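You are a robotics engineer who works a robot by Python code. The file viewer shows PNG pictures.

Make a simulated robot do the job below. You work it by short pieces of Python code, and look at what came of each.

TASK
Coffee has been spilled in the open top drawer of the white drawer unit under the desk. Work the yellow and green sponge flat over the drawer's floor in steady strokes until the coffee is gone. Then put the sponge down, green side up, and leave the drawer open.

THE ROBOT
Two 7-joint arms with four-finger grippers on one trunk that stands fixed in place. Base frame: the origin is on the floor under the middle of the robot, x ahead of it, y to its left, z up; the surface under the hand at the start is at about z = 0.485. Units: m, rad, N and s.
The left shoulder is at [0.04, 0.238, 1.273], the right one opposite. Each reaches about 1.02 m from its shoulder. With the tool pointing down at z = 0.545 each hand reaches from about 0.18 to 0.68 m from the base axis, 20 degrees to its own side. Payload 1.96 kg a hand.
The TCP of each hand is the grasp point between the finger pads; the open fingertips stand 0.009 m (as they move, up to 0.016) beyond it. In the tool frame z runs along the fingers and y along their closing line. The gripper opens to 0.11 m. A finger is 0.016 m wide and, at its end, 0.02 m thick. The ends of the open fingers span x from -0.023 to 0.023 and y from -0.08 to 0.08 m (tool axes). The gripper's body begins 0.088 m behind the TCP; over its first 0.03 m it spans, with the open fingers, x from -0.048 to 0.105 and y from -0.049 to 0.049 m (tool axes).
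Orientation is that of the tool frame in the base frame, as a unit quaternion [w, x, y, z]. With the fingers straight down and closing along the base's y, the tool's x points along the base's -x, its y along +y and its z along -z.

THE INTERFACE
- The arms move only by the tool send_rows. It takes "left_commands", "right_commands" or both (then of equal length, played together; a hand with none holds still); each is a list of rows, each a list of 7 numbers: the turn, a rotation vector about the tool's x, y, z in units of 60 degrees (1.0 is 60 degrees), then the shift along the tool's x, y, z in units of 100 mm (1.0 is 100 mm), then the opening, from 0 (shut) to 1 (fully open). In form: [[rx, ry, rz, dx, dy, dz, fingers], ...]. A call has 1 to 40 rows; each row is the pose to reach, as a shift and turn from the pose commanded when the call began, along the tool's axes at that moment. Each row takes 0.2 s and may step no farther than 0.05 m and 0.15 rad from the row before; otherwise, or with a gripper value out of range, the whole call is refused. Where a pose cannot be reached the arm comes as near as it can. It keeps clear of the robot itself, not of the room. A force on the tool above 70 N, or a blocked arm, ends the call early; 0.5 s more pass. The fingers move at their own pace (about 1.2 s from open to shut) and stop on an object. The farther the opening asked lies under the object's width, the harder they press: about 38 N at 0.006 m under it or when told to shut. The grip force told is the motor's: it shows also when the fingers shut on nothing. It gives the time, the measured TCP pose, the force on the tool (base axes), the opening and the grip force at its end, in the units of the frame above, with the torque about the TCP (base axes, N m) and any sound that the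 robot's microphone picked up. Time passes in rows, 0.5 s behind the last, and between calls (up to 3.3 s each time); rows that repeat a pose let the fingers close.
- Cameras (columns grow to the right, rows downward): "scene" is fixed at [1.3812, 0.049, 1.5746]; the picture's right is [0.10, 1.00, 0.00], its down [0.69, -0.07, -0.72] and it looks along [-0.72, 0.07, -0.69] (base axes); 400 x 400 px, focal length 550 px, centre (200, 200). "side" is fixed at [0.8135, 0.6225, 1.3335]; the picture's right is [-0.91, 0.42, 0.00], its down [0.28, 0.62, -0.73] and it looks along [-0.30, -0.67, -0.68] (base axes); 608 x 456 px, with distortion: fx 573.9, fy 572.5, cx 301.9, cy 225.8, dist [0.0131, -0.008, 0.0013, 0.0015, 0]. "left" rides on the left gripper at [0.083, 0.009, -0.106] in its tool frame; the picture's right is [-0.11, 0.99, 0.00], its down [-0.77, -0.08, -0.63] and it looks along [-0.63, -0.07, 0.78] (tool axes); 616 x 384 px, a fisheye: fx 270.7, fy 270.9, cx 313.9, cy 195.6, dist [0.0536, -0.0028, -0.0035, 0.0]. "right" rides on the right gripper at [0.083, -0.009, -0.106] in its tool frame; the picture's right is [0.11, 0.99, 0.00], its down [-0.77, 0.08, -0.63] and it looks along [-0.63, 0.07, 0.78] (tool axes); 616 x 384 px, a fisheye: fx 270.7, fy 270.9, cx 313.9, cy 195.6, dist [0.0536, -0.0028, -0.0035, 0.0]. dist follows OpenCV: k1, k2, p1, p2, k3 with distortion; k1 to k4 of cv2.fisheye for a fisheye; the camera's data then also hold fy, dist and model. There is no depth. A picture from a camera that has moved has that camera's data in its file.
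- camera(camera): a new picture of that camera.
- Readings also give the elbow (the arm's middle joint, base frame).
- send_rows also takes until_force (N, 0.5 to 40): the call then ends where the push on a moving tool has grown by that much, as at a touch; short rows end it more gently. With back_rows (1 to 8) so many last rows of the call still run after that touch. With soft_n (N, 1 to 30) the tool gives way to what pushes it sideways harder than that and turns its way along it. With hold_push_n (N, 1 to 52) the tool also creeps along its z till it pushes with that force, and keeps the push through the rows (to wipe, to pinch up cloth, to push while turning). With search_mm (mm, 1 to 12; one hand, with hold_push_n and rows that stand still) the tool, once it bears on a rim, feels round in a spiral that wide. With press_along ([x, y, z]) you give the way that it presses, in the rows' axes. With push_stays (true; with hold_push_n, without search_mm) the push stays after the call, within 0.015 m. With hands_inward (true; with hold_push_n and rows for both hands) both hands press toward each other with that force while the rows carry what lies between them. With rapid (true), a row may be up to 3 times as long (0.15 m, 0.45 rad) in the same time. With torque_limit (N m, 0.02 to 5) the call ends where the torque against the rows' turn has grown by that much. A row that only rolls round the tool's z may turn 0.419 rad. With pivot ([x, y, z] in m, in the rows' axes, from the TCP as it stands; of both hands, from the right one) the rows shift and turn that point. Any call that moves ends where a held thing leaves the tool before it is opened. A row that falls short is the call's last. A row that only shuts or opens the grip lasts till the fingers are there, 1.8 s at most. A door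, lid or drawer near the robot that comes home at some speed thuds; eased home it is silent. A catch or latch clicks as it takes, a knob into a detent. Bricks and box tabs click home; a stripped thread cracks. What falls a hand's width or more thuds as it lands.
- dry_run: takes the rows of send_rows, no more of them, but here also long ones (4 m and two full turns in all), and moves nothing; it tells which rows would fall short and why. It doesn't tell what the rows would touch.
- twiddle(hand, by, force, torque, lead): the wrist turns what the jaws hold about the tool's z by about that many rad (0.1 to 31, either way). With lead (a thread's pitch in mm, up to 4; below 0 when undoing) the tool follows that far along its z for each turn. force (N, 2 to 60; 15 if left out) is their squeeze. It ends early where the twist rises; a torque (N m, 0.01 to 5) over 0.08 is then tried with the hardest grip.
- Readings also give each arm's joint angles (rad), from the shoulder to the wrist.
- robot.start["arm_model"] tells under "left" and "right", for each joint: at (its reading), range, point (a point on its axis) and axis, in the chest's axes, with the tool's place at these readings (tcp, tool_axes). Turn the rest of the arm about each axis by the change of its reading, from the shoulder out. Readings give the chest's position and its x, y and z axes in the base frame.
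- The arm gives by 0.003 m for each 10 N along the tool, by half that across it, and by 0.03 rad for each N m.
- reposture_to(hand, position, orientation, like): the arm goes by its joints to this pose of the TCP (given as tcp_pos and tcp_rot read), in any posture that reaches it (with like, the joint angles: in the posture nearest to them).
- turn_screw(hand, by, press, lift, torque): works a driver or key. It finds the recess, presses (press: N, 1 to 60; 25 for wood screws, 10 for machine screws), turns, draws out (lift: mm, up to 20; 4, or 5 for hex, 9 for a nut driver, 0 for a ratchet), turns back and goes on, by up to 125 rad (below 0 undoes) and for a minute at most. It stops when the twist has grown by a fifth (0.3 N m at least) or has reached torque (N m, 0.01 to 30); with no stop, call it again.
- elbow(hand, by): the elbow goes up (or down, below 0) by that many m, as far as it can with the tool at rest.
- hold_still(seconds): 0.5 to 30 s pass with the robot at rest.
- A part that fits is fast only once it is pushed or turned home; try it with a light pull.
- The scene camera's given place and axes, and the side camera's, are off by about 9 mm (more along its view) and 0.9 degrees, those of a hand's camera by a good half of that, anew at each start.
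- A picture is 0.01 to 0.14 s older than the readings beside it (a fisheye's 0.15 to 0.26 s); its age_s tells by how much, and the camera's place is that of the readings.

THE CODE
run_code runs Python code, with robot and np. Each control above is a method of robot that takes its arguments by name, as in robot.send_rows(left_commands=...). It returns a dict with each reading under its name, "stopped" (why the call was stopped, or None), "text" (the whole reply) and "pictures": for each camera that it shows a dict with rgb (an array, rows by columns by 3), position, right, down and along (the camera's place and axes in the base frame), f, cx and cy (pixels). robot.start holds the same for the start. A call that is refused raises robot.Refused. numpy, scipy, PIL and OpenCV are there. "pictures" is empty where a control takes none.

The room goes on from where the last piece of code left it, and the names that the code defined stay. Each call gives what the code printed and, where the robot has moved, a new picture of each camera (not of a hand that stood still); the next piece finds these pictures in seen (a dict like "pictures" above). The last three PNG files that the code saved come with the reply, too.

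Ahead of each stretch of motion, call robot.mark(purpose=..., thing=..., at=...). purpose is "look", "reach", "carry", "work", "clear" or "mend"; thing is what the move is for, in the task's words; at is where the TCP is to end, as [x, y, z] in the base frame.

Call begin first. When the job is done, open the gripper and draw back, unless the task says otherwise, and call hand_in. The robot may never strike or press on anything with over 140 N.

Request:
begin()

```text
The code runs in /workdir/runs/start0.
t: 0.0
left_tcp_pos: [0.6048, 0.4104, 0.9692]
left_tcp_rot: [0.001, -0.06, 0.998, -0.001]
left_ft_force: [0.3, -0.4, -0.5]
left_ft_torque: [-0.01, 0.0, 0.01]
left_grip_width: 0.1099
left_finger_force: 0.0
left_joint angles: [1.101, 0.93, -1.051, 1.616, 2.028, -2.119, 1.443]
left_elbow: [0.3041, 0.5762, 1.1575]
right_tcp_pos: [0.5564, -0.1617, 0.9452]
right_tcp_rot: [0.0, -0.06, 0.998, 0.0]
right_ft_force: [-0.3, -0.4, 0.3]
right_ft_torque: [0.0, 0.01, 0.03]
right_grip_width: 0.1103
right_finger_force: 0.0
right_joint angles: [1.36, 0.628, -1.543, 1.852, 1.965, -1.848, 1.689]
right_elbow: [0.4071, -0.4724, 1.198]
chest position: [-0.0011, 0.0001, 1.2747]
chest axes: [[1.0, 0.0, 0.0], [0.0, 1.0, 0.0], [0.0, 0.0, 1.0]]
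at 0 s; pictures: scene, right, left, side
```

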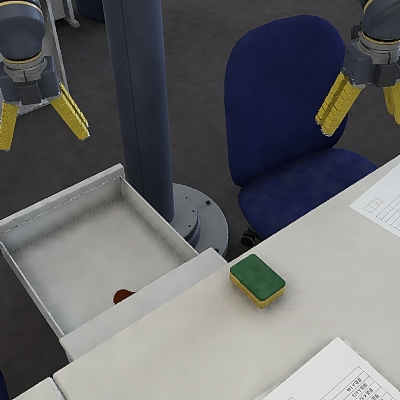

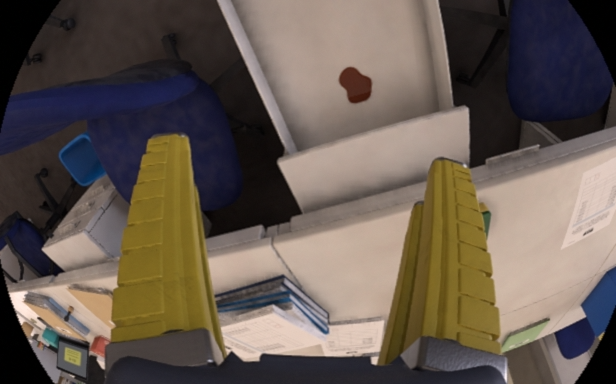

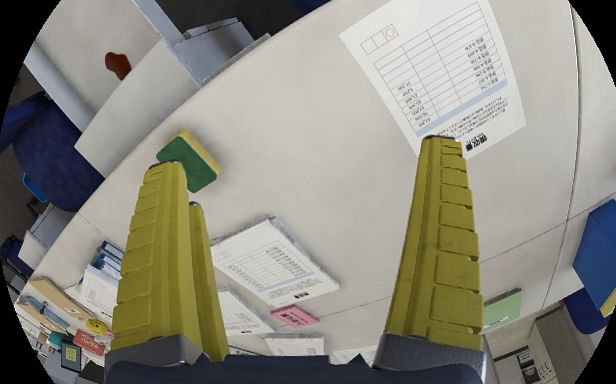

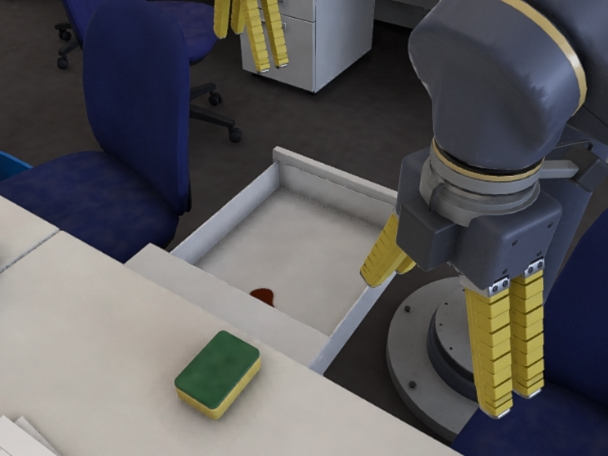

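```python
import cv2
from PIL import Image
S=robot.start
print(S.keys())
for k,p in S['pictures'].items():
    print(k,{a:(b if a!='rgb' else b.shape) for a,b in p.items()})
print(S['arm_model'])
def save(p,name,box=None,sc=3):
    im=Image.fromarray(np.asarray(p['rgb']).astype(np.uint8))
    if box: im=im.crop(box)
    im=im.resize((int(im.width*sc),int(im.height*sc)),Image.BICUBIC); im.save(name)
P0=S['pictures']
save(P0['scene'],'a.png',sc=3);save(P0['side'],'b.png',sc=2.5);save(P0['right'],'c.png',sc=2.5)
```

```text
dict_keys(['stopped', 'text', 't', 'left_tcp_pos', 'left_tcp_rot', 'left_ft_force', 'left_ft_torque', 'left_grip_width', 'left_finger_force', 'left_joint angles', 'left_elbow', 'right_tcp_pos', 'right_tcp_rot', 'right_ft_force', 'right_ft_torque', 'right_grip_width', 'right_finger_force', 'right_joint angles', 'right_elbow', 'chest position', 'chest axes', 'pictures', 'arm_model'])
scene {'position': array([1.3812, 0.049 , 1.5746]), 'right': array([0.0971, 0.9953, 0.    ]), 'down': array([ 0.6896, -0.0673, -0.721 ]), 'along': array([-0.7176,  0.07  , -0.6929]), 'f': 549.5, 'cx': 200.0, 'cy': 200.0, 'age_s': 0.104, 'rgb': (400, 400, 3)}
right {'position': array([ 0.474 , -0.1801,  1.0516]), 'right': array([-2.233e-01,  9.747e-01, -8.000e-04]), 'down': array([0.7572, 0.1741, 0.6296]), 'along': array([ 0.6138,  0.14  , -0.7769]), 'f': 270.7, 'cx': 313.9, 'cy': 195.6, 'fy': 270.9, 'dist': array([ 0.0536, -0.0028, -0.0035,  0.    ]), 'model': 'fisheye', 'age_s': 0.237, 'rgb': (384, 616, 3)}
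left {'position': array([0.5207, 0.4096, 1.0755]), 'right': array([-0.0141,  0.9999,  0.    ]), 'down': array([0.7769, 0.011 , 0.6295]), 'along': array([ 0.6295,  0.0089, -0.777 ]), 'f': 270.7, 'cx': 313.9, 'cy': 195.6, 'fy': 270.9, 'dist': array([ 0.0536, -0.0028, -0.0035,  0.    ]), 'model': 'fisheye', 'age_s': 0.202, 'rgb': (384, 616, 3)}
side {'position': array([0.8135, 0.6225, 1.3335]), 'right': array([-0.9097,  0.4153,  0.    ]), 'down': array([ 0.2827,  0.6192, -0.7326]), 'along': array([-0.3042, -0.6664, -0.6807]), 'f': 573.9, 'cx': 301.9, 'cy': 225.8, 'fy': 572.5, 'dist': array([ 0.0131, -0.008 ,  0.0013,  0.0015,  0.    ]), 'model': 'radial', 'age_s': 0.13, 'rgb': (456, 608, 3)}
{'left': {'at': [1.10183, 0.92956, -1.05104, 1.61635, 2.02877, -2.119, 1.44356], 'range': [[-1.15192, 2.96706], [-0.40143, 2.56563], [-2.56563, 2.56563], [0.03491, 2.51327], [-2.86234, 2.86234], [-2.86234, 2.86234], [-3.00197, 3.00197]], 'point': [[0.04, 0.1611, 0.0], [0.04, 0.2383, 0.0], [0.1108, 0.3447, -0.0359], [0.3041, 0.5757, -0.1154], [0.4131, 0.5404, -0.1087], [0.6046, 0.4108, -0.0758], [0.6046, 0.4108, -0.1308]], 'axis': [[0.0, -1.0, 0.0], [0.452, 0.0, 0.892], [-0.5336, -0.8013, 0.2704], [-0.0373, -0.2971, -0.9541], [-0.8198, 0.5551, -0.1408], [-0.8396, -0.212, 0.5001], [-0.0001, 0.0001, 1.0]], 'slides': [False, False, False, False, False, False, False], 'tcp': [0.6046, 0.4107, -0.3036], 'tool_axes': [[-0.9928, -0.1199, -0.0001], [-0.1199, 0.9928, -0.0002], [0.0001, -0.0001, -1.0]]}, 'right': {'at': [1.35909, 0.62832, -1.54235, 1.85092, 1.96437, -1.84778, 1.68983], 'range': [[-1.15192, 2.96706], [-0.40143, 2.56563], [-2.56563, 2.56563], [0.03491, 2.51327], [-2.86234, 2.86234], [-2.86234, 2.86234], [-3.00197, 3.00197]], 'point': [[0.04, -0.1611, 0.0], [0.04, -0.2383, 0.0], [0.145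, -0.3163, -0.0226], [0.4092, -0.4717, -0.0784], [0.4769, -0.3797, -0.0896], [0.5561, -0.1602, -0.1001], [0.5561, -0.1602, -0.1551]], 'axis': [[0.0, -1.0, 0.0], [-0.2101, 0.0, -0.9777], [0.791, -0.5878, -0.17], [0.1936, -0.023, 0.9808], [0.339, 0.9397, -0.0449], [0.8415, 0.2048, -0.5], [0.0002, 0.0001, -1.0]], 'slides': [False, False, False, False, False, False, False], 'tcp': [0.5562, -0.1602, -0.3279], 'tool_axes': [[-0.9929, -0.1193, -0.0002], [-0.1193, 0.9929, 0.0001], [0.0002, 0.0001, -1.0]]}}
at 0 s; pictures: a.png, b.png, c.png
```

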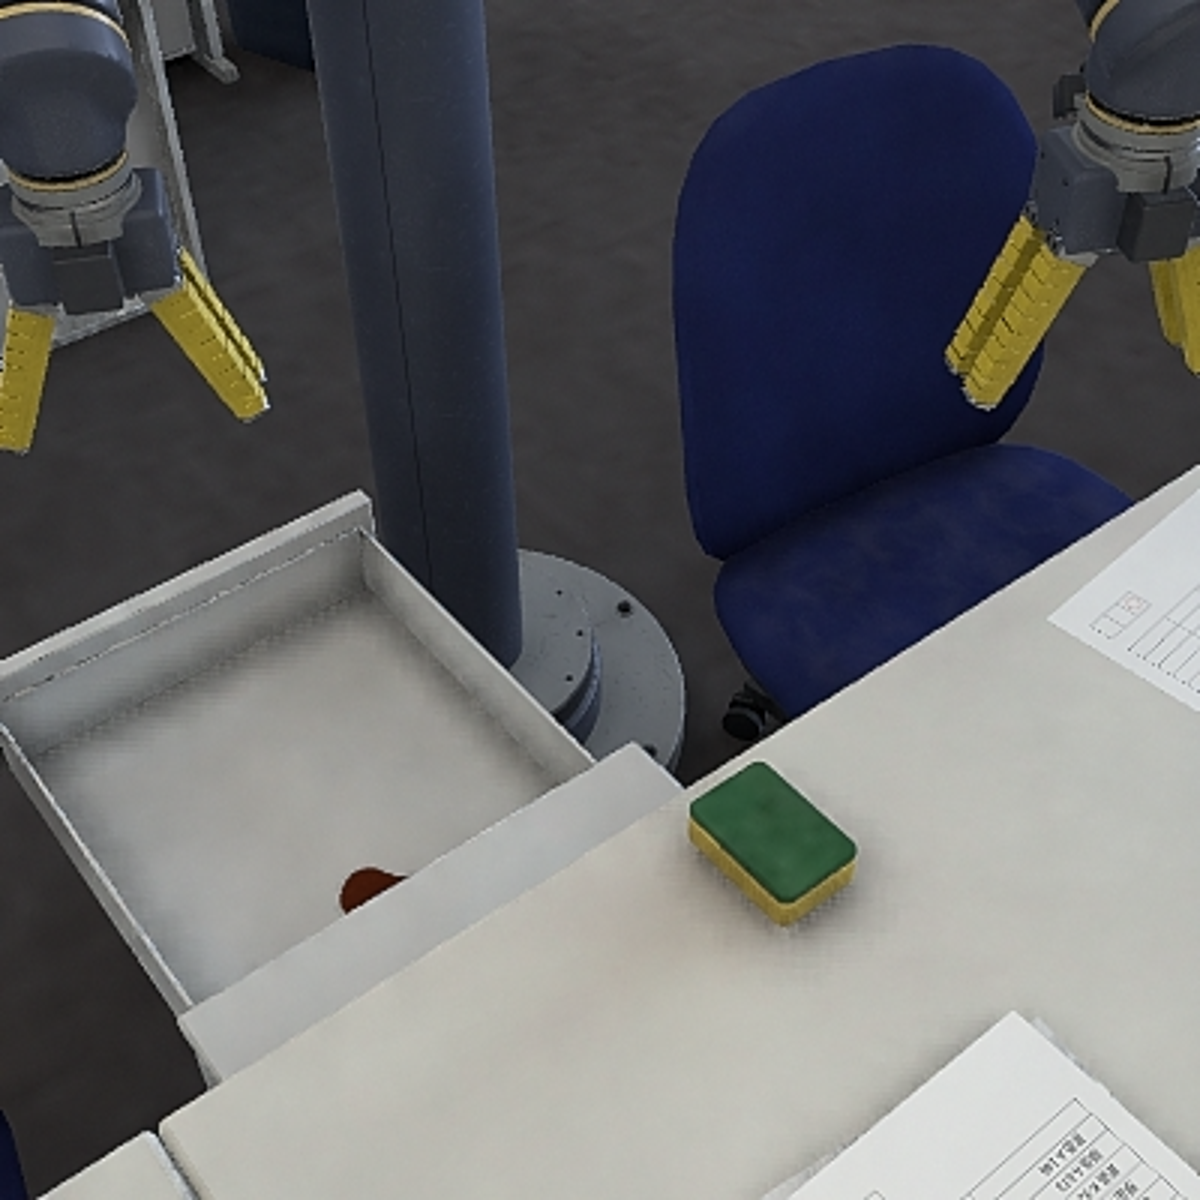

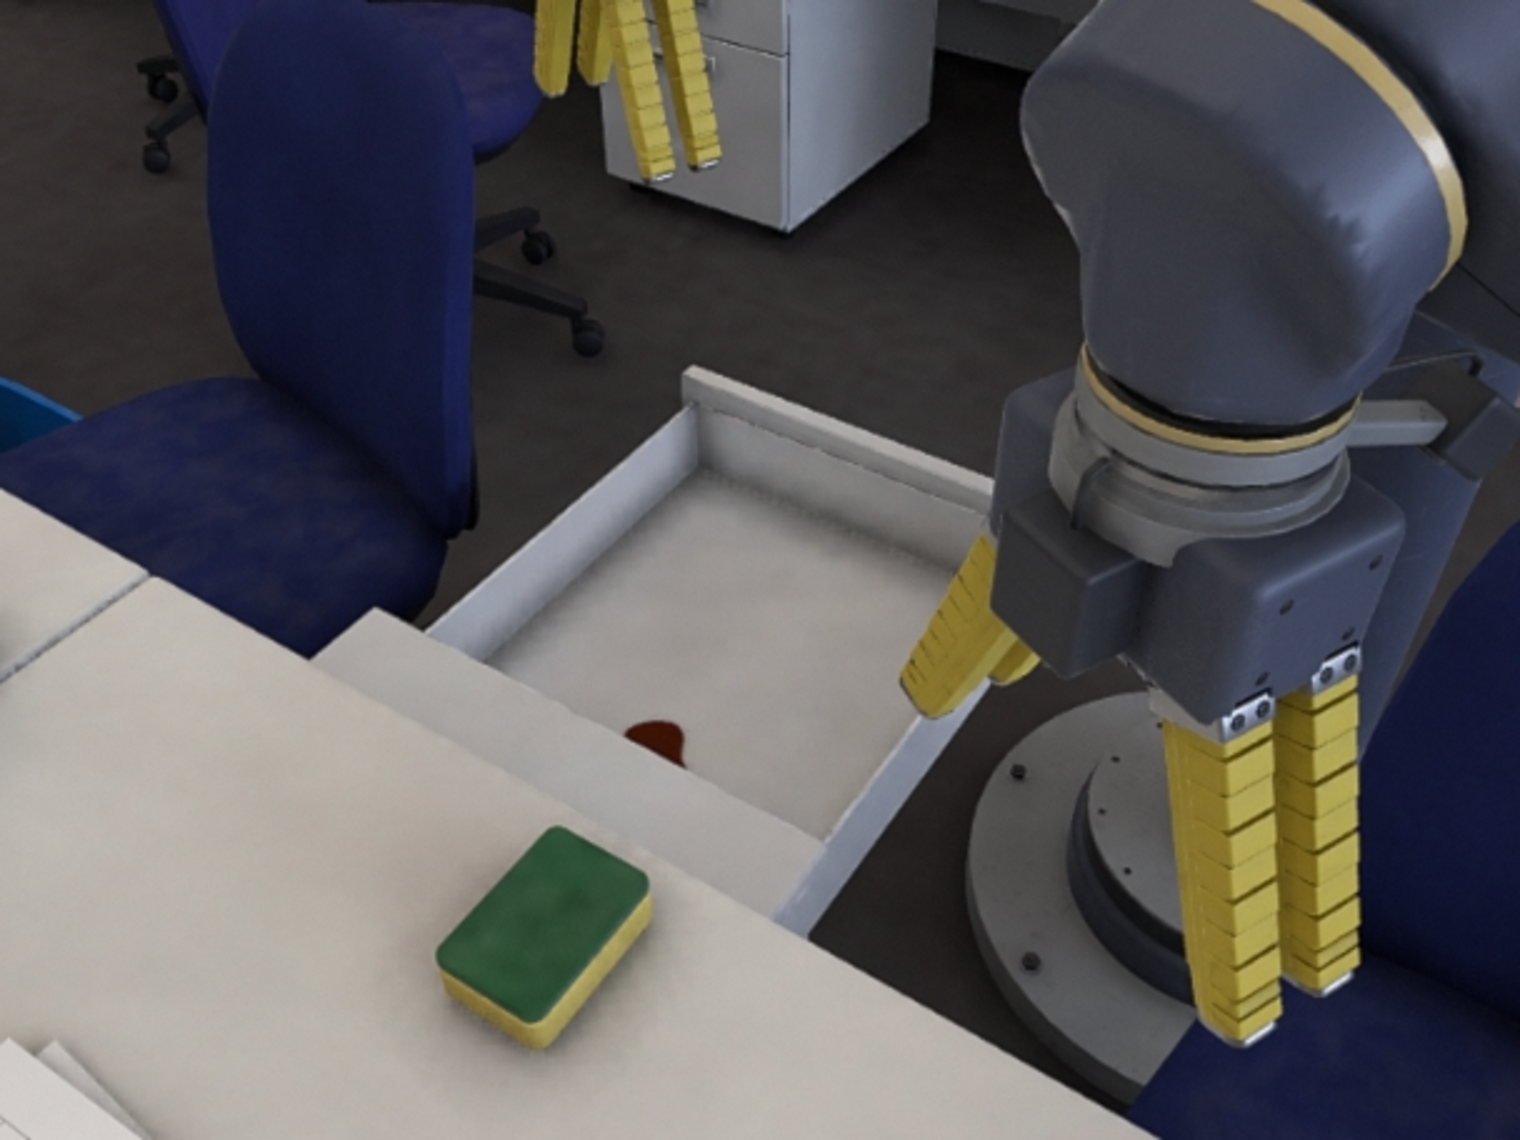

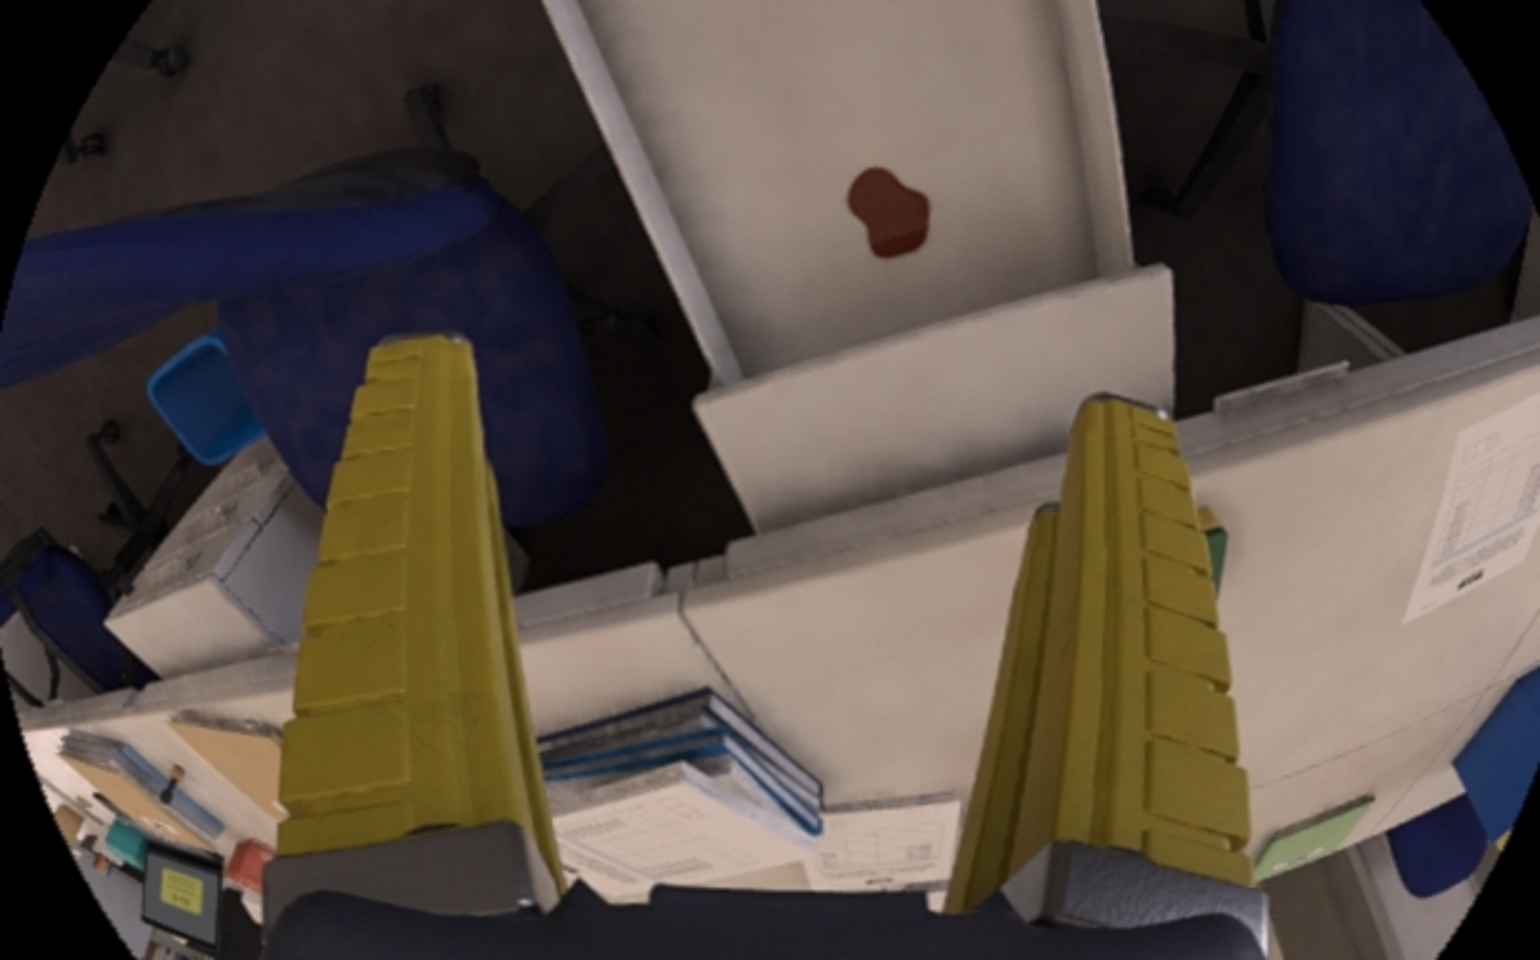

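```python
save(P0['left'],'a.png',box=(0,0,300,240),sc=5)
save(P0['side'],'b.png',box=(110,230,350,430),sc=6)
save(P0['scene'],'c.png',box=(180,220,320,330),sc=9)
```

```text
at 0 s; pictures: a.png, b.png, c.png
```

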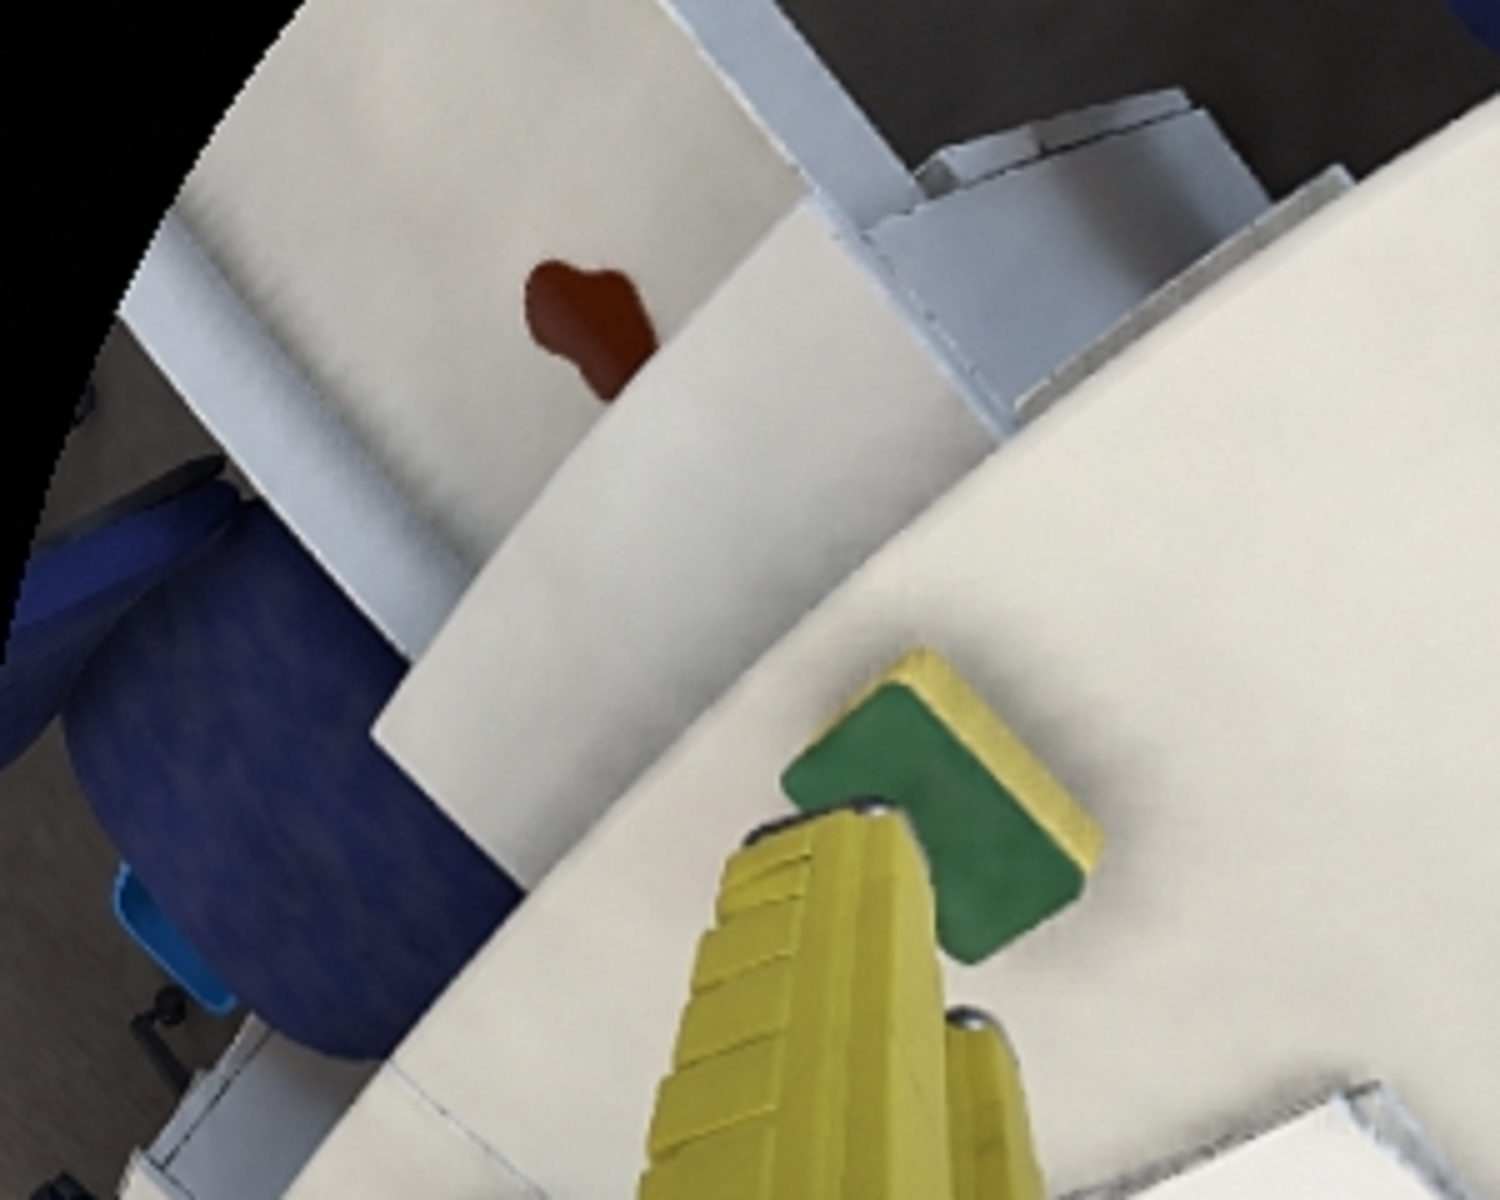

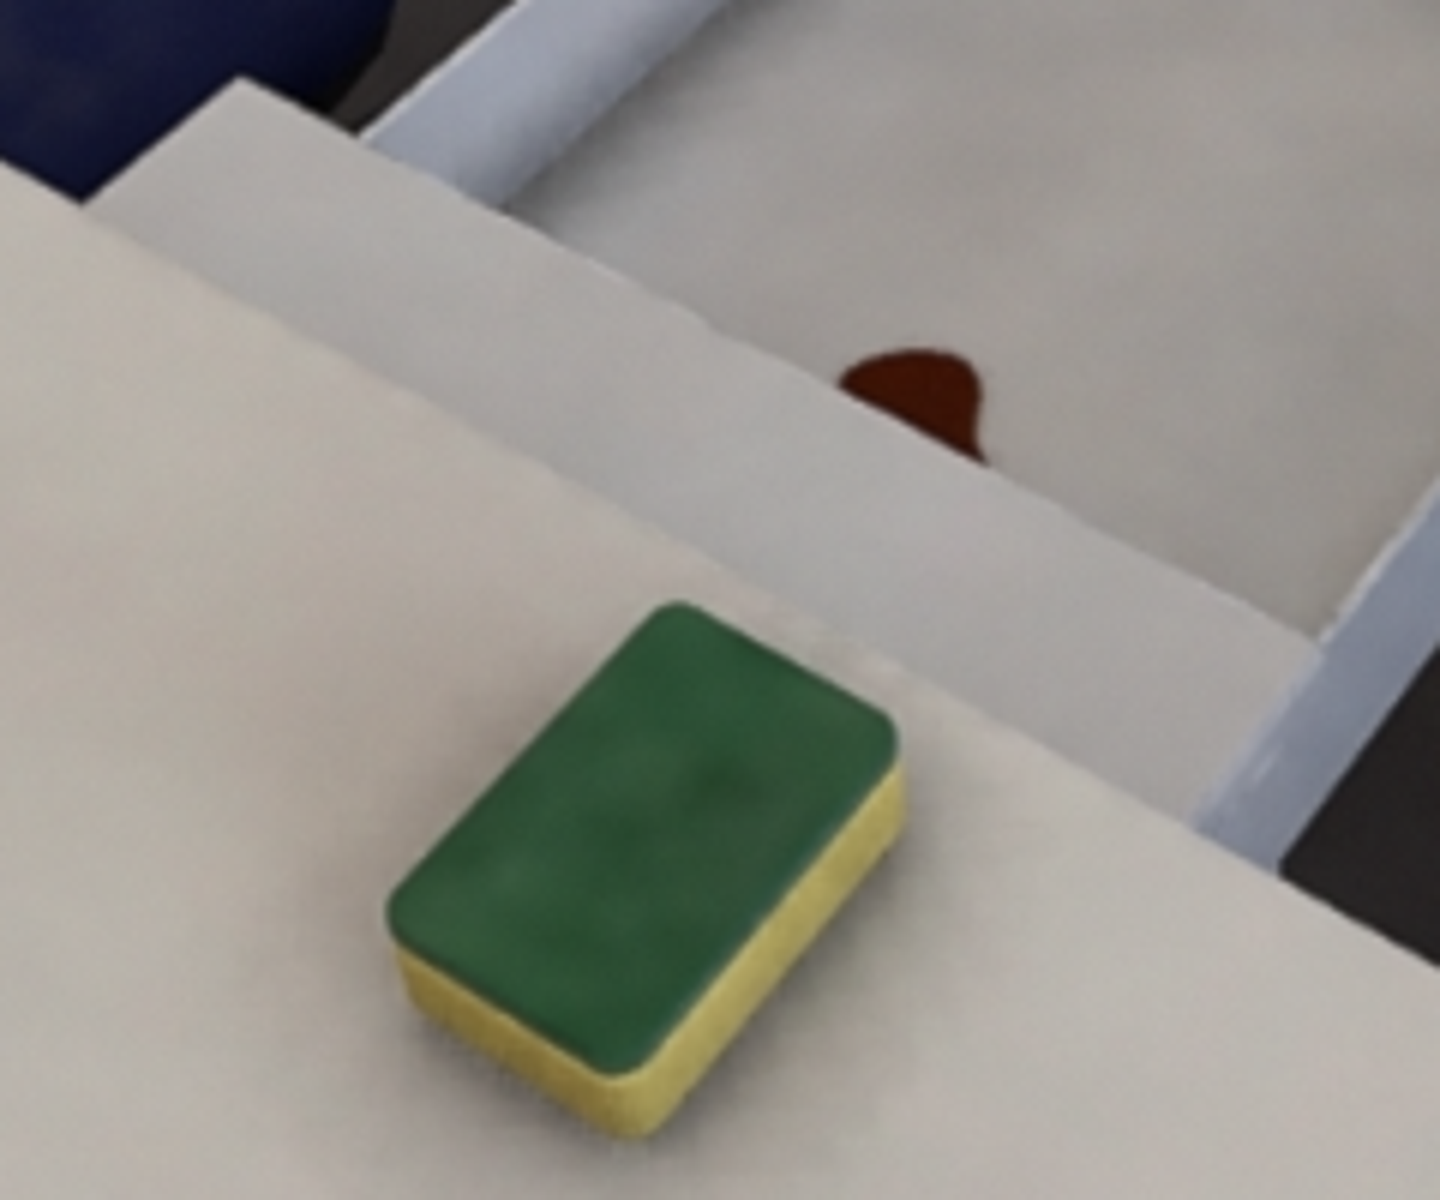

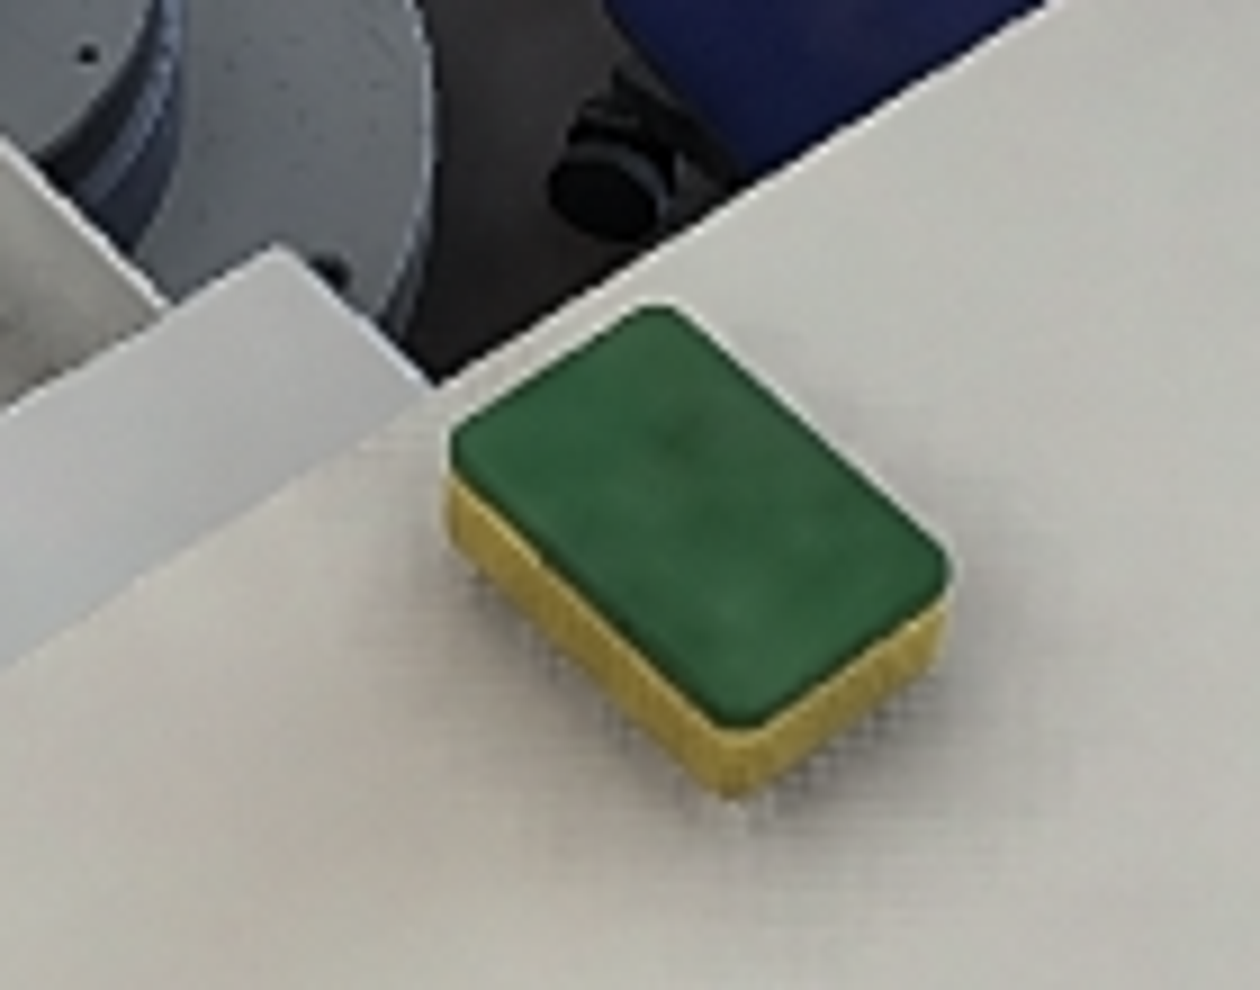

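```python
from scipy.spatial.transform import Rotation as Rot
from scipy.optimize import least_squares
def Rcam(p): return np.array([p['right'],p['down'],p['along']],float).T
def ray(p,uv):
    K=np.array([[p['f'],0,p['cx']],[0,p.get('fy',p['f']),p['cy']],[0,0,1.]])
    pt=np.array(uv,float).reshape(1,1,2)
    m=p.get('model')
    if m=='fisheye':
        x=(uv[0]-p['cx'])/p['f'];y=(uv[1]-p['cy'])/p['fy'];td=np.hypot(x,y);k=p['dist'];t=td
        for i in range(20):
            f=t*(1+k[0]*t**2+k[1]*t**4+k[2]*t**6+k[3]*t**8)-td
            t-=f/(1+3*k[0]*t**2+5*k[1]*t**4+7*k[2]*t**6+9*k[3]*t**8)
        d=np.array([x/td*np.sin(t),y/td*np.sin(t),np.cos(t)])
    elif m=='radial':
        n=cv2.undistortPoints(pt,K,np.array(p['dist'])).ravel(); d=np.array([n[0],n[1],1])
    else: d=np.array([(uv[0]-p['cx'])/p['f'],(uv[1]-p['cy'])/p['f'],1])
    d=Rcam(p)@d
    return np.array(p['position'],float),d/np.linalg.norm(d)
def proj(p,X):
    c=Rcam(p).T@(np.array(X,float)-p['position']); m=p.get('model')
    if m=='fisheye':
        r=np.hypot(c[0],c[1]);t=np.arctan2(r,c[2]);k=p['dist'];td=t*(1+k[0]*t**2+k[1]*t**4+k[2]*t**6+k[3]*t**8)
        return np.array([p['cx']+p['f']*td*c[0]/r,p['cy']+p['fy']*td*c[1]/r])
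    x,y=c[0]/c[2],c[1]/c[2]
    if m=='radial':
        k1,k2,p1,p2,k3=p['dist'];r2=x*x+y*y;s=1+k1*r2+k2*r2*r2+k3*r2**3
        x,y=x*s+2*p1*x*y+p2*(r2+2*x*x),y*s+p1*(r2+2*y*y)+2*p2*x*y
    return np.array([p['cx']+p['f']*x,p['cy']+p.get('fy',p['f'])*y])
def tri(obs):
    A=np.zeros((3,3));b=np.zeros(3);rs=[ray(p,uv) for p,uv in obs]
    for o,d in rs:
        M=np.eye(3)-np.outer(d,d);A+=M;b+=M@o
    X=np.linalg.solve(A,b)
    return X,[round(float(np.linalg.norm(np.cross(X-o,d)))*1000,1) for o,d in rs]
def onz(p,uv,z):
    o,d=ray(p,uv);return o+d*(z-o[2])/d[2]
np.set_printoptions(precision=4,suppress=True)
sc,sd,L,R=P0['scene'],P0['side'],P0['left'],P0['right']
f_sd=lambda u,v:(110+u/6,230+v/6); f_sc=lambda u,v:(180+u/9,220+v/9); f_L=lambda u,v:(u/5,v/5)
g_sc=lambda u,v:(u/3,v/3); g=lambda u,v:(u/2.5,v/2.5)
pts={
'A':[(sd,f_sd(672,588)),(sc,f_sc(432,445)),(L,f_L(770,780))],
'B':[(sd,f_sd(915,725)),(sc,f_sc(662,290)),(L,f_L(897,672))],
'C':[(sd,f_sd(622,1092)),(sc,f_sc(968,575)),(L,f_L(1095,885))],
'D':[(sd,f_sd(372,918)),(sc,f_sc(738,745)),(L,f_L(965,975))],
'unitR':[(sd,f_sd(241,75)),(sc,g_sc(178,1019)),(L,f_L(370,736)),(R,g(694,402))],
'unitL':[(sd,f_sd(1325,650)),(sc,f_sc(277,242)),(L,f_L(808,197)),(R,g(1170,266))],
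'frontR':[(sd,g(697,403)),(sc,g_sc(-8,715))],
'deskcorner':[(sd,g(153,575)),(sc,g_sc(157,1128)),(L,f_L(388,1058)),(R,g(680,593))],
'stainTop':[(sd,f_sd(945,355)),(sc,g_sc(360,871)),(L,f_L(540,265)),(R,g(868,168))],
}
for k,o in pts.items(): print(k,*tri(o))
for uv in [(868,168),(848,200),(870,250),(890,258),(922,245),(929,205)]: print(onz(R,g(*uv),0.485))
```

```text
A [0.7168 0.1671 0.7398] [5.9, 1.8, 5.9]
B [0.6818 0.2231 0.7421] [6.3, 2.7, 5.4]
C [0.7615 0.2724 0.7375] [7.3, 4.3, 9.2]
D [0.7969 0.217  0.7375] [5.5, 3.6, 8.5]
unitR [ 0.7558 -0.1794  0.6017] [7.8, 5.9, 3.1, 9.1]
unitL [0.5511 0.1482 0.603 ] [8.5, 14.3, 5.9, 13.7]
frontR [ 0.4199 -0.3621  0.5558] [4.3, 4.3]
deskcorner [ 0.8847 -0.1662  0.692 ] [5.3, 6.6, 5.9, 7.1]
stainTop [ 0.5686 -0.0744  0.4922] [7.4, 13.5, 1.6, 15.5]
[ 0.5769 -0.0871  0.485 ]
[ 0.6076 -0.0958  0.485 ]
[ 0.6461 -0.0655  0.485 ]
[ 0.6488 -0.0465  0.485 ]
[ 0.63   -0.0229  0.485 ]
[ 0.594  -0.0282  0.485 ]
at 0 s; pictures: none, as the robot has not moved
```

```python
save(P0['left'],'a.png',sc=2.5)
save(P0['right'],'b.png',box=(200,0,520,260),sc=4.5)
save(P0['scene'],'c.png',box=(0,140,260,400),sc=5)
```

```text
at 0 s; pictures: a.png, b.png, c.png
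```

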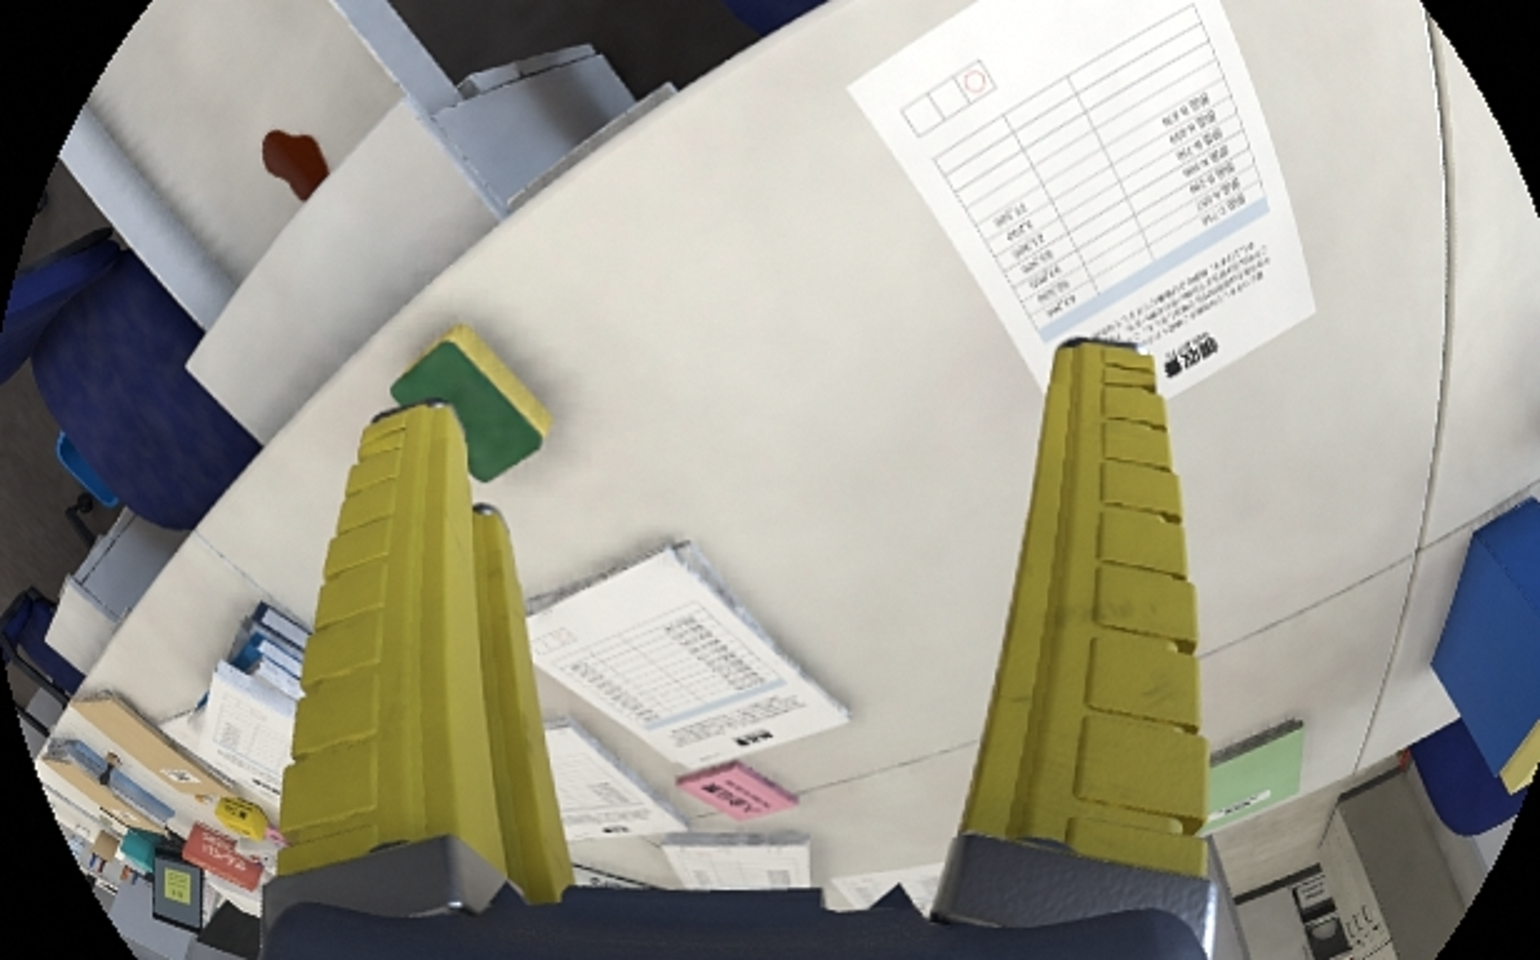

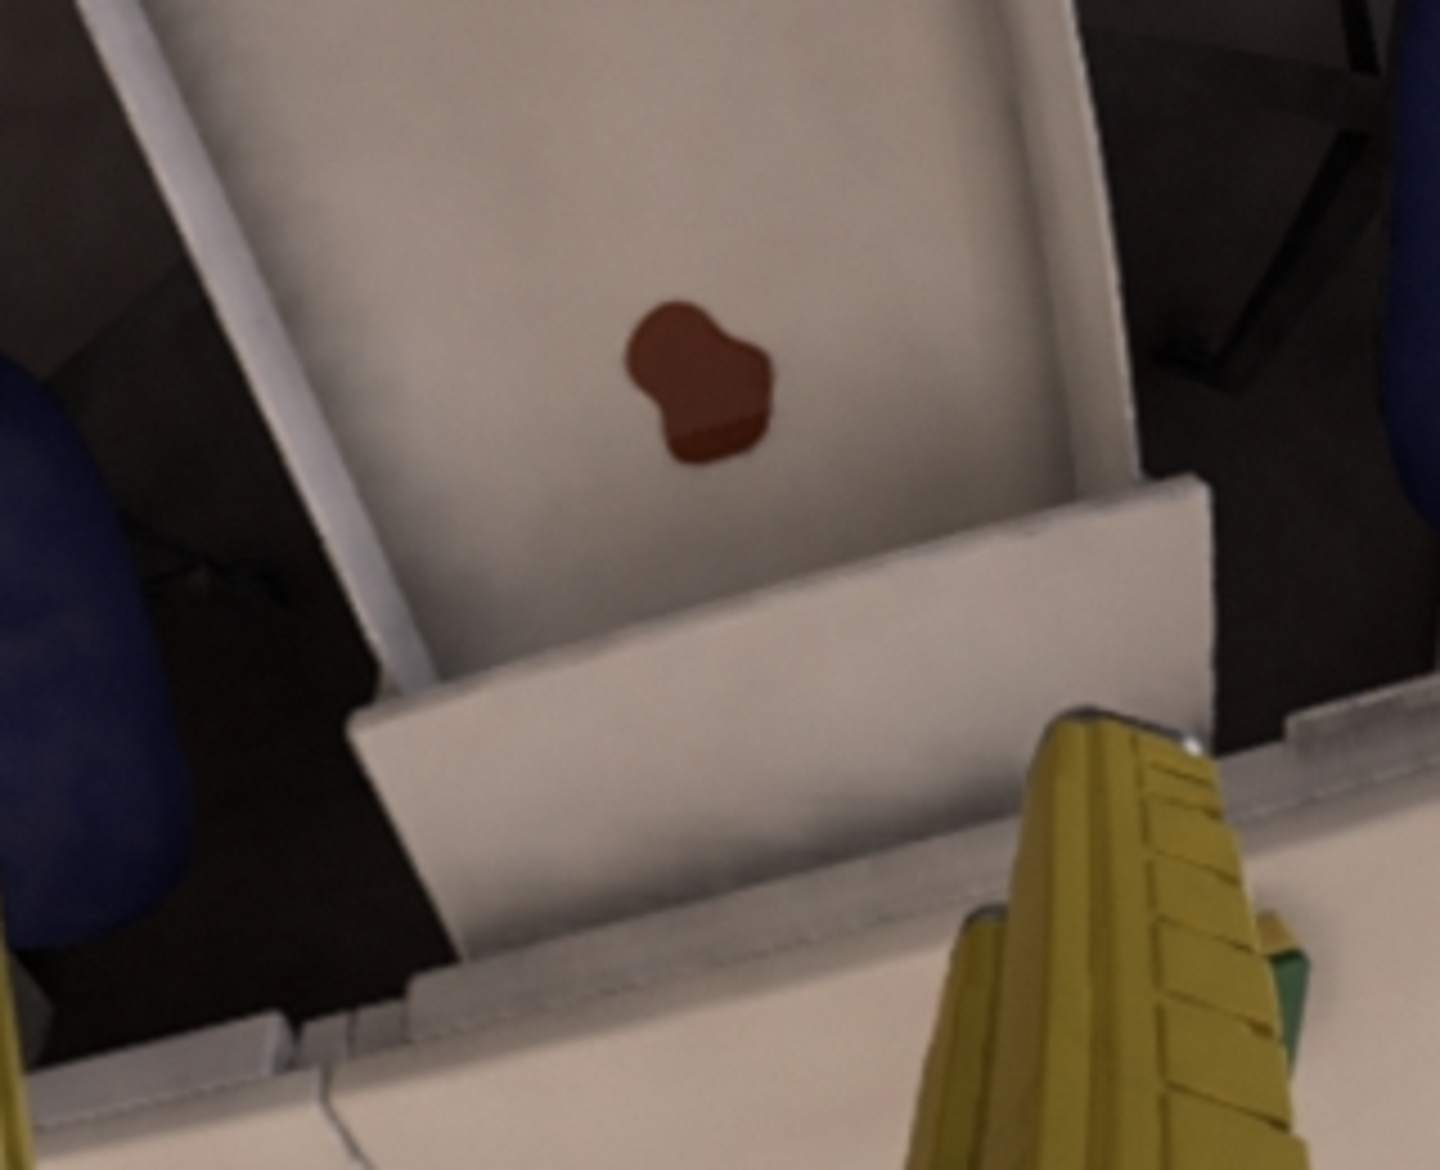

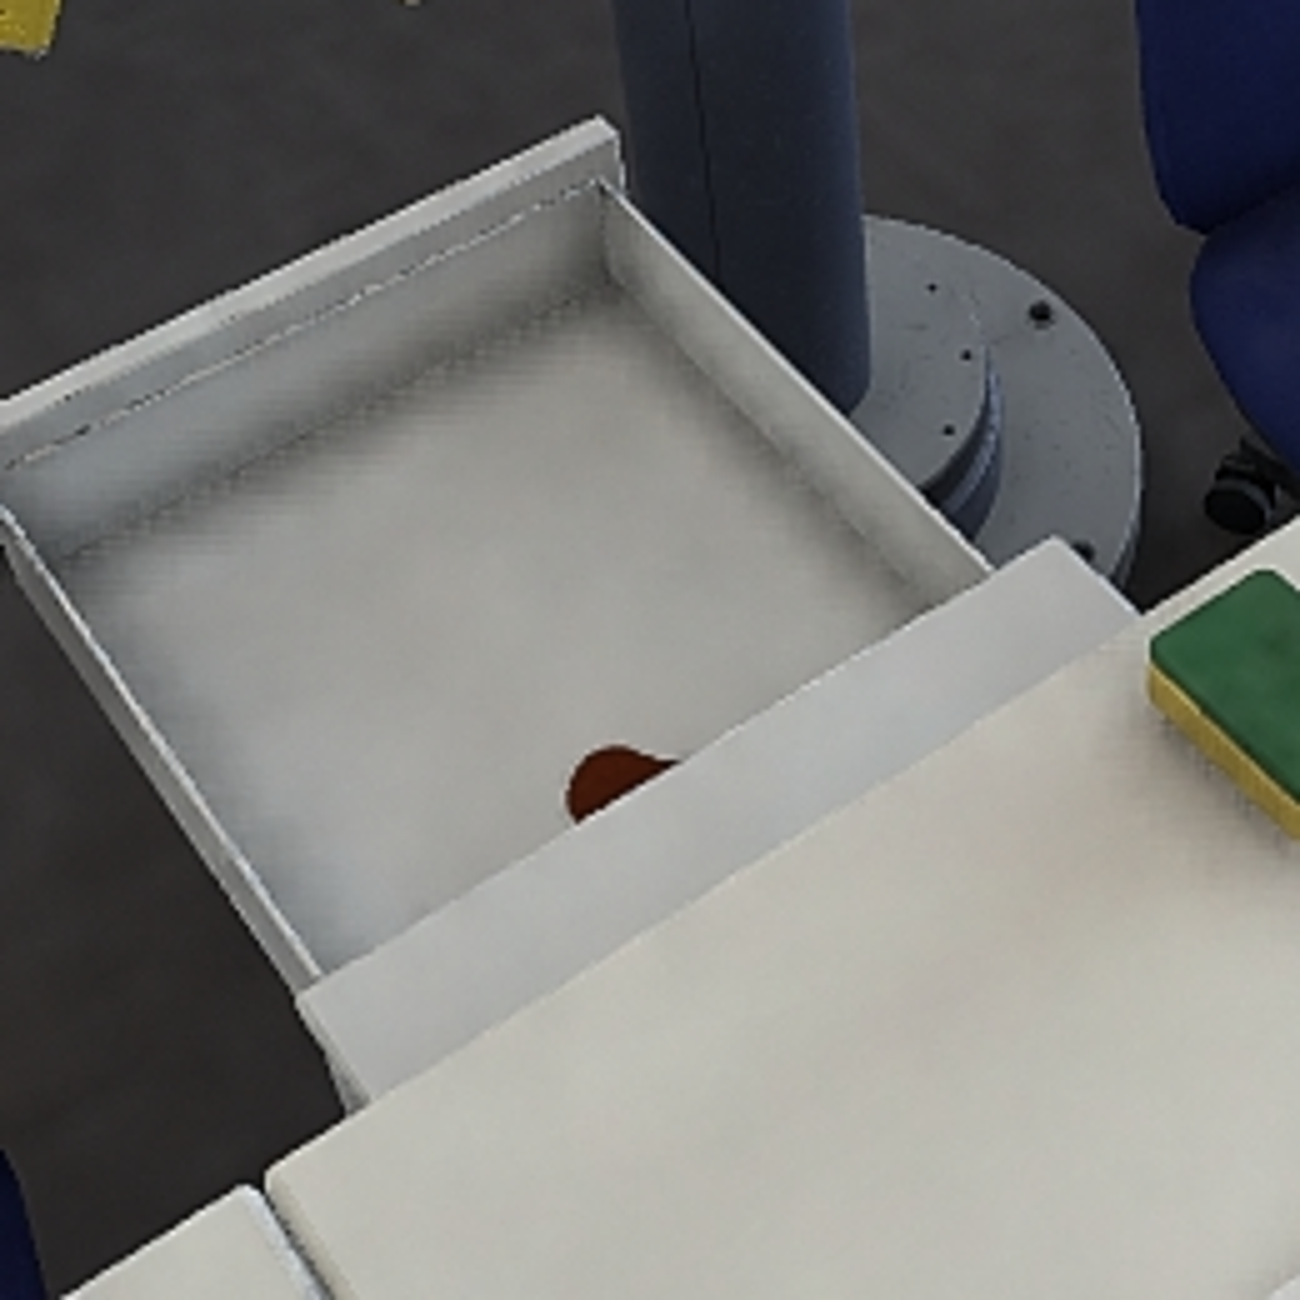

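```python
h_R=lambda u,v:(200+u/4.5,v/4.5); h_sc=lambda u,v:(u/5,140+v/5)
OBS={
'A':[('side',f_sd(672,588)),('scene',f_sc(432,445)),('left',f_L(770,780))],
'B':[('side',f_sd(915,725)),('scene',f_sc(662,290)),('left',f_L(897,672)),('right',h_R(1311,945))],
'C':[('side',f_sd(622,1092)),('scene',f_sc(968,575)),('left',f_L(1095,885))],
'D':[('side',f_sd(372,918)),('scene',f_sc(738,745)),('left',f_L(965,975))],
'unitR':[('side',f_sd(241,75)),('scene',h_sc(296,996)),('left',f_L(370,736)),('right',h_R(348,733))],
'unitL':[('side',f_sd(1325,650)),('scene',f_sc(277,242)),('left',f_L(808,197)),('right',h_R(1209,486))],
'desk':[('side',g(153,575)),('scene',h_sc(256,1178)),('left',f_L(388,1058)),('right',h_R(322,1095))],
'paper1':[('scene',g_sc(1047,619)),('left',g(847,89))],
'stamp':[('scene',g_sc(1133,604)),('left',g(975,81))],
'paper2':[('scene',g_sc(1015,1011)),('left',g(672,549))],
'lobe':[('scene',h_sc(612,797)),('left',f_L(560,303)),('right',h_R(675,355)),('side',f_sd(910,400))],
}
TIPS=[('side',g(1255,1035),'left',-1,1),('side',g(1333,985),'left',1,1),('side',g(660,178),'right',-1,1),('side',g(706,165),'right',1,1),
('scene',g_sc(980,406),'left',-1,-1),('scene',g_sc(955,368),'left',1,-1),('scene',g_sc(260,411),'right',-1,1)]
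def Rq(q): return Rot.from_quat([q[1],q[2],q[3],q[0]]).as_matrix()
def adj(p,d):
    q=dict(p);M=Rcam(p)@Rot.from_rotvec(d[3:]).as_matrix()
    q['position']=p['position']+Rcam(p)@d[:3];q['right'],q['down'],q['along']=M.T;return q
cn=['scene','side','left','right'];names=list(OBS)
X0=np.array([tri([(P0[c],uv) for c,uv in OBS[n]])[0] for n in names])
def res(x):
    D=x[:24].reshape(4,6);X=dict(zip(names,x[26:].reshape(-1,3)));C={c:adj(P0[c],D[i]) for i,c in enumerate(cn)};r=[]
    for n in names:
        for c,uv in OBS[n]: r+=list((proj(C[c],X[n])-uv)/(1.5 if n in('lobe','desk') else .7))
    for c,uv,h,sx,sy in TIPS:
        r+=list((proj(C[c],np.array(S[h+'_tcp_pos'])+Rq(S[h+'_tcp_rot'])@[.015*sx,x[24]*sy,x[25]])-uv)/1.5)
    r+=[(x[24]-.072)/.004,(x[25]-.005)/.004]
    for i in range(4):
        k=1 if i<2 else .55
        r+=list(D[i,:3]/(k*np.array([.005,.005,.009])))+list(D[i,3:]/(k*.009))
    for a,b in['AB','BC','CD',('unitR','unitL'),('paper1','stamp')]: r.append((X[a][2]-X[b][2])/.0007)
    r.append((X['desk'][2]-X['paper1'][2]+.002)/.003); r.append((X['lobe'][2]-.486)/.003)
    return np.array(r)
sol=least_squares(res,np.r_[np.zeros(24),.072,.005,X0.ravel()],x_scale=.01)
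D=sol.x[:24].reshape(4,6);print(D,sol.x[24:26],sol.cost,len(sol.fun))
X=dict(zip(names,sol.x[26:].reshape(-1,3)));C={c:adj(P0[c],D[i]) for i,c in enumerate(cn)};DD=dict(zip(cn,D))
for n in names: print(n,X[n])
print(np.round(sol.fun,1))
spc=np.mean([X[k] for k in 'ABCD'],0);lv=(X['C']+X['D']-X['A']-X['B'])/2;wv=(X['B']+X['C']-X['A']-X['D'])/2
print(spc,np.linalg.norm(lv),np.linalg.norm(wv),np.degrees(np.arctan2(lv[1],lv[0])),np.degrees(np.arctan2(wv[1],wv[0]))-90)
e=X['unitL']-X['unitR'];print(np.linalg.norm(e),np.degrees(np.arctan2(e[1],e[0]))-90)
```

```text
[[-0.0007  0.0012  0.0125 -0.0163 -0.008   0.0067]
 [-0.005   0.0016  0.0065  0.0061 -0.0085  0.0015]
 [ 0.0029  0.0027  0.0001 -0.0028  0.004  -0.0013]
 [ 0.0015  0.0005 -0.0012 -0.0005  0.0025  0.0033]] [0.0751 0.0041] 20.438261940885845 117
A [0.7269 0.1558 0.7286]
B [0.6914 0.2114 0.7283]
C [0.7722 0.2636 0.7279]
D [0.8073 0.2075 0.7281]
unitR [ 0.7657 -0.1844  0.5987]
unitL [0.5592 0.1436 0.5986]
desk [ 0.8962 -0.1684  0.6959]
paper1 [0.5607 0.4468 0.7003]
stamp [0.5513 0.5144 0.7003]
paper2 [0.8817 0.333  0.7101]
lobe [ 0.5979 -0.0713  0.4849]
[-0.2  0.4 -0.6 -0.1  0.3 -0.4  0.9  1.1 -0.5  0.9 -1.4  0.3  0.4  0.5
  0.4 -1.1  0.5  0.1  0.7  1.1 -1.   0.2 -0.6 -1.   0.8 -1.1 -0.4 -0.1
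  0.   0.1 -0.1  0.1  0.3 -0.6  0.5 -0.7  0.7  0.5 -0.   0.  -0.4  0.3
  0.2 -0.5  0.1 -0.1  0.1  0.4  0.1  0.3 -0.5  0.5  0.3 -0.1 -0.5  0.1
  0.3  0.1  0.6  0.  -0.6 -0.2  0.2 -0.8  0.1  1.  -0.1 -0.4 -0.2  0.1
 -0.1  0.2 -0.3  0.  -0.1  0.2 -0.1  0.2 -0.3 -1.4  1.1  0.3  0.7  0.
  0.8 -0.2 -0.1  0.2  1.4 -1.8 -0.9  0.7 -1.   0.3  0.7  0.7 -0.9  0.2
  1.   1.   0.  -0.6  0.8 -0.3  0.5  0.2 -0.2 -0.1  0.5  0.7  0.4  0.5
 -0.2  0.1 -0.  -0.8 -0.4]
[0.7495 0.2096 0.7282] 0.09589128599943417 0.0660569314388964 32.80454937225183 32.30106057782355
0.3876259142053029 32.18759006218389
at 0 s; pictures: none, as the robot has not moved
```

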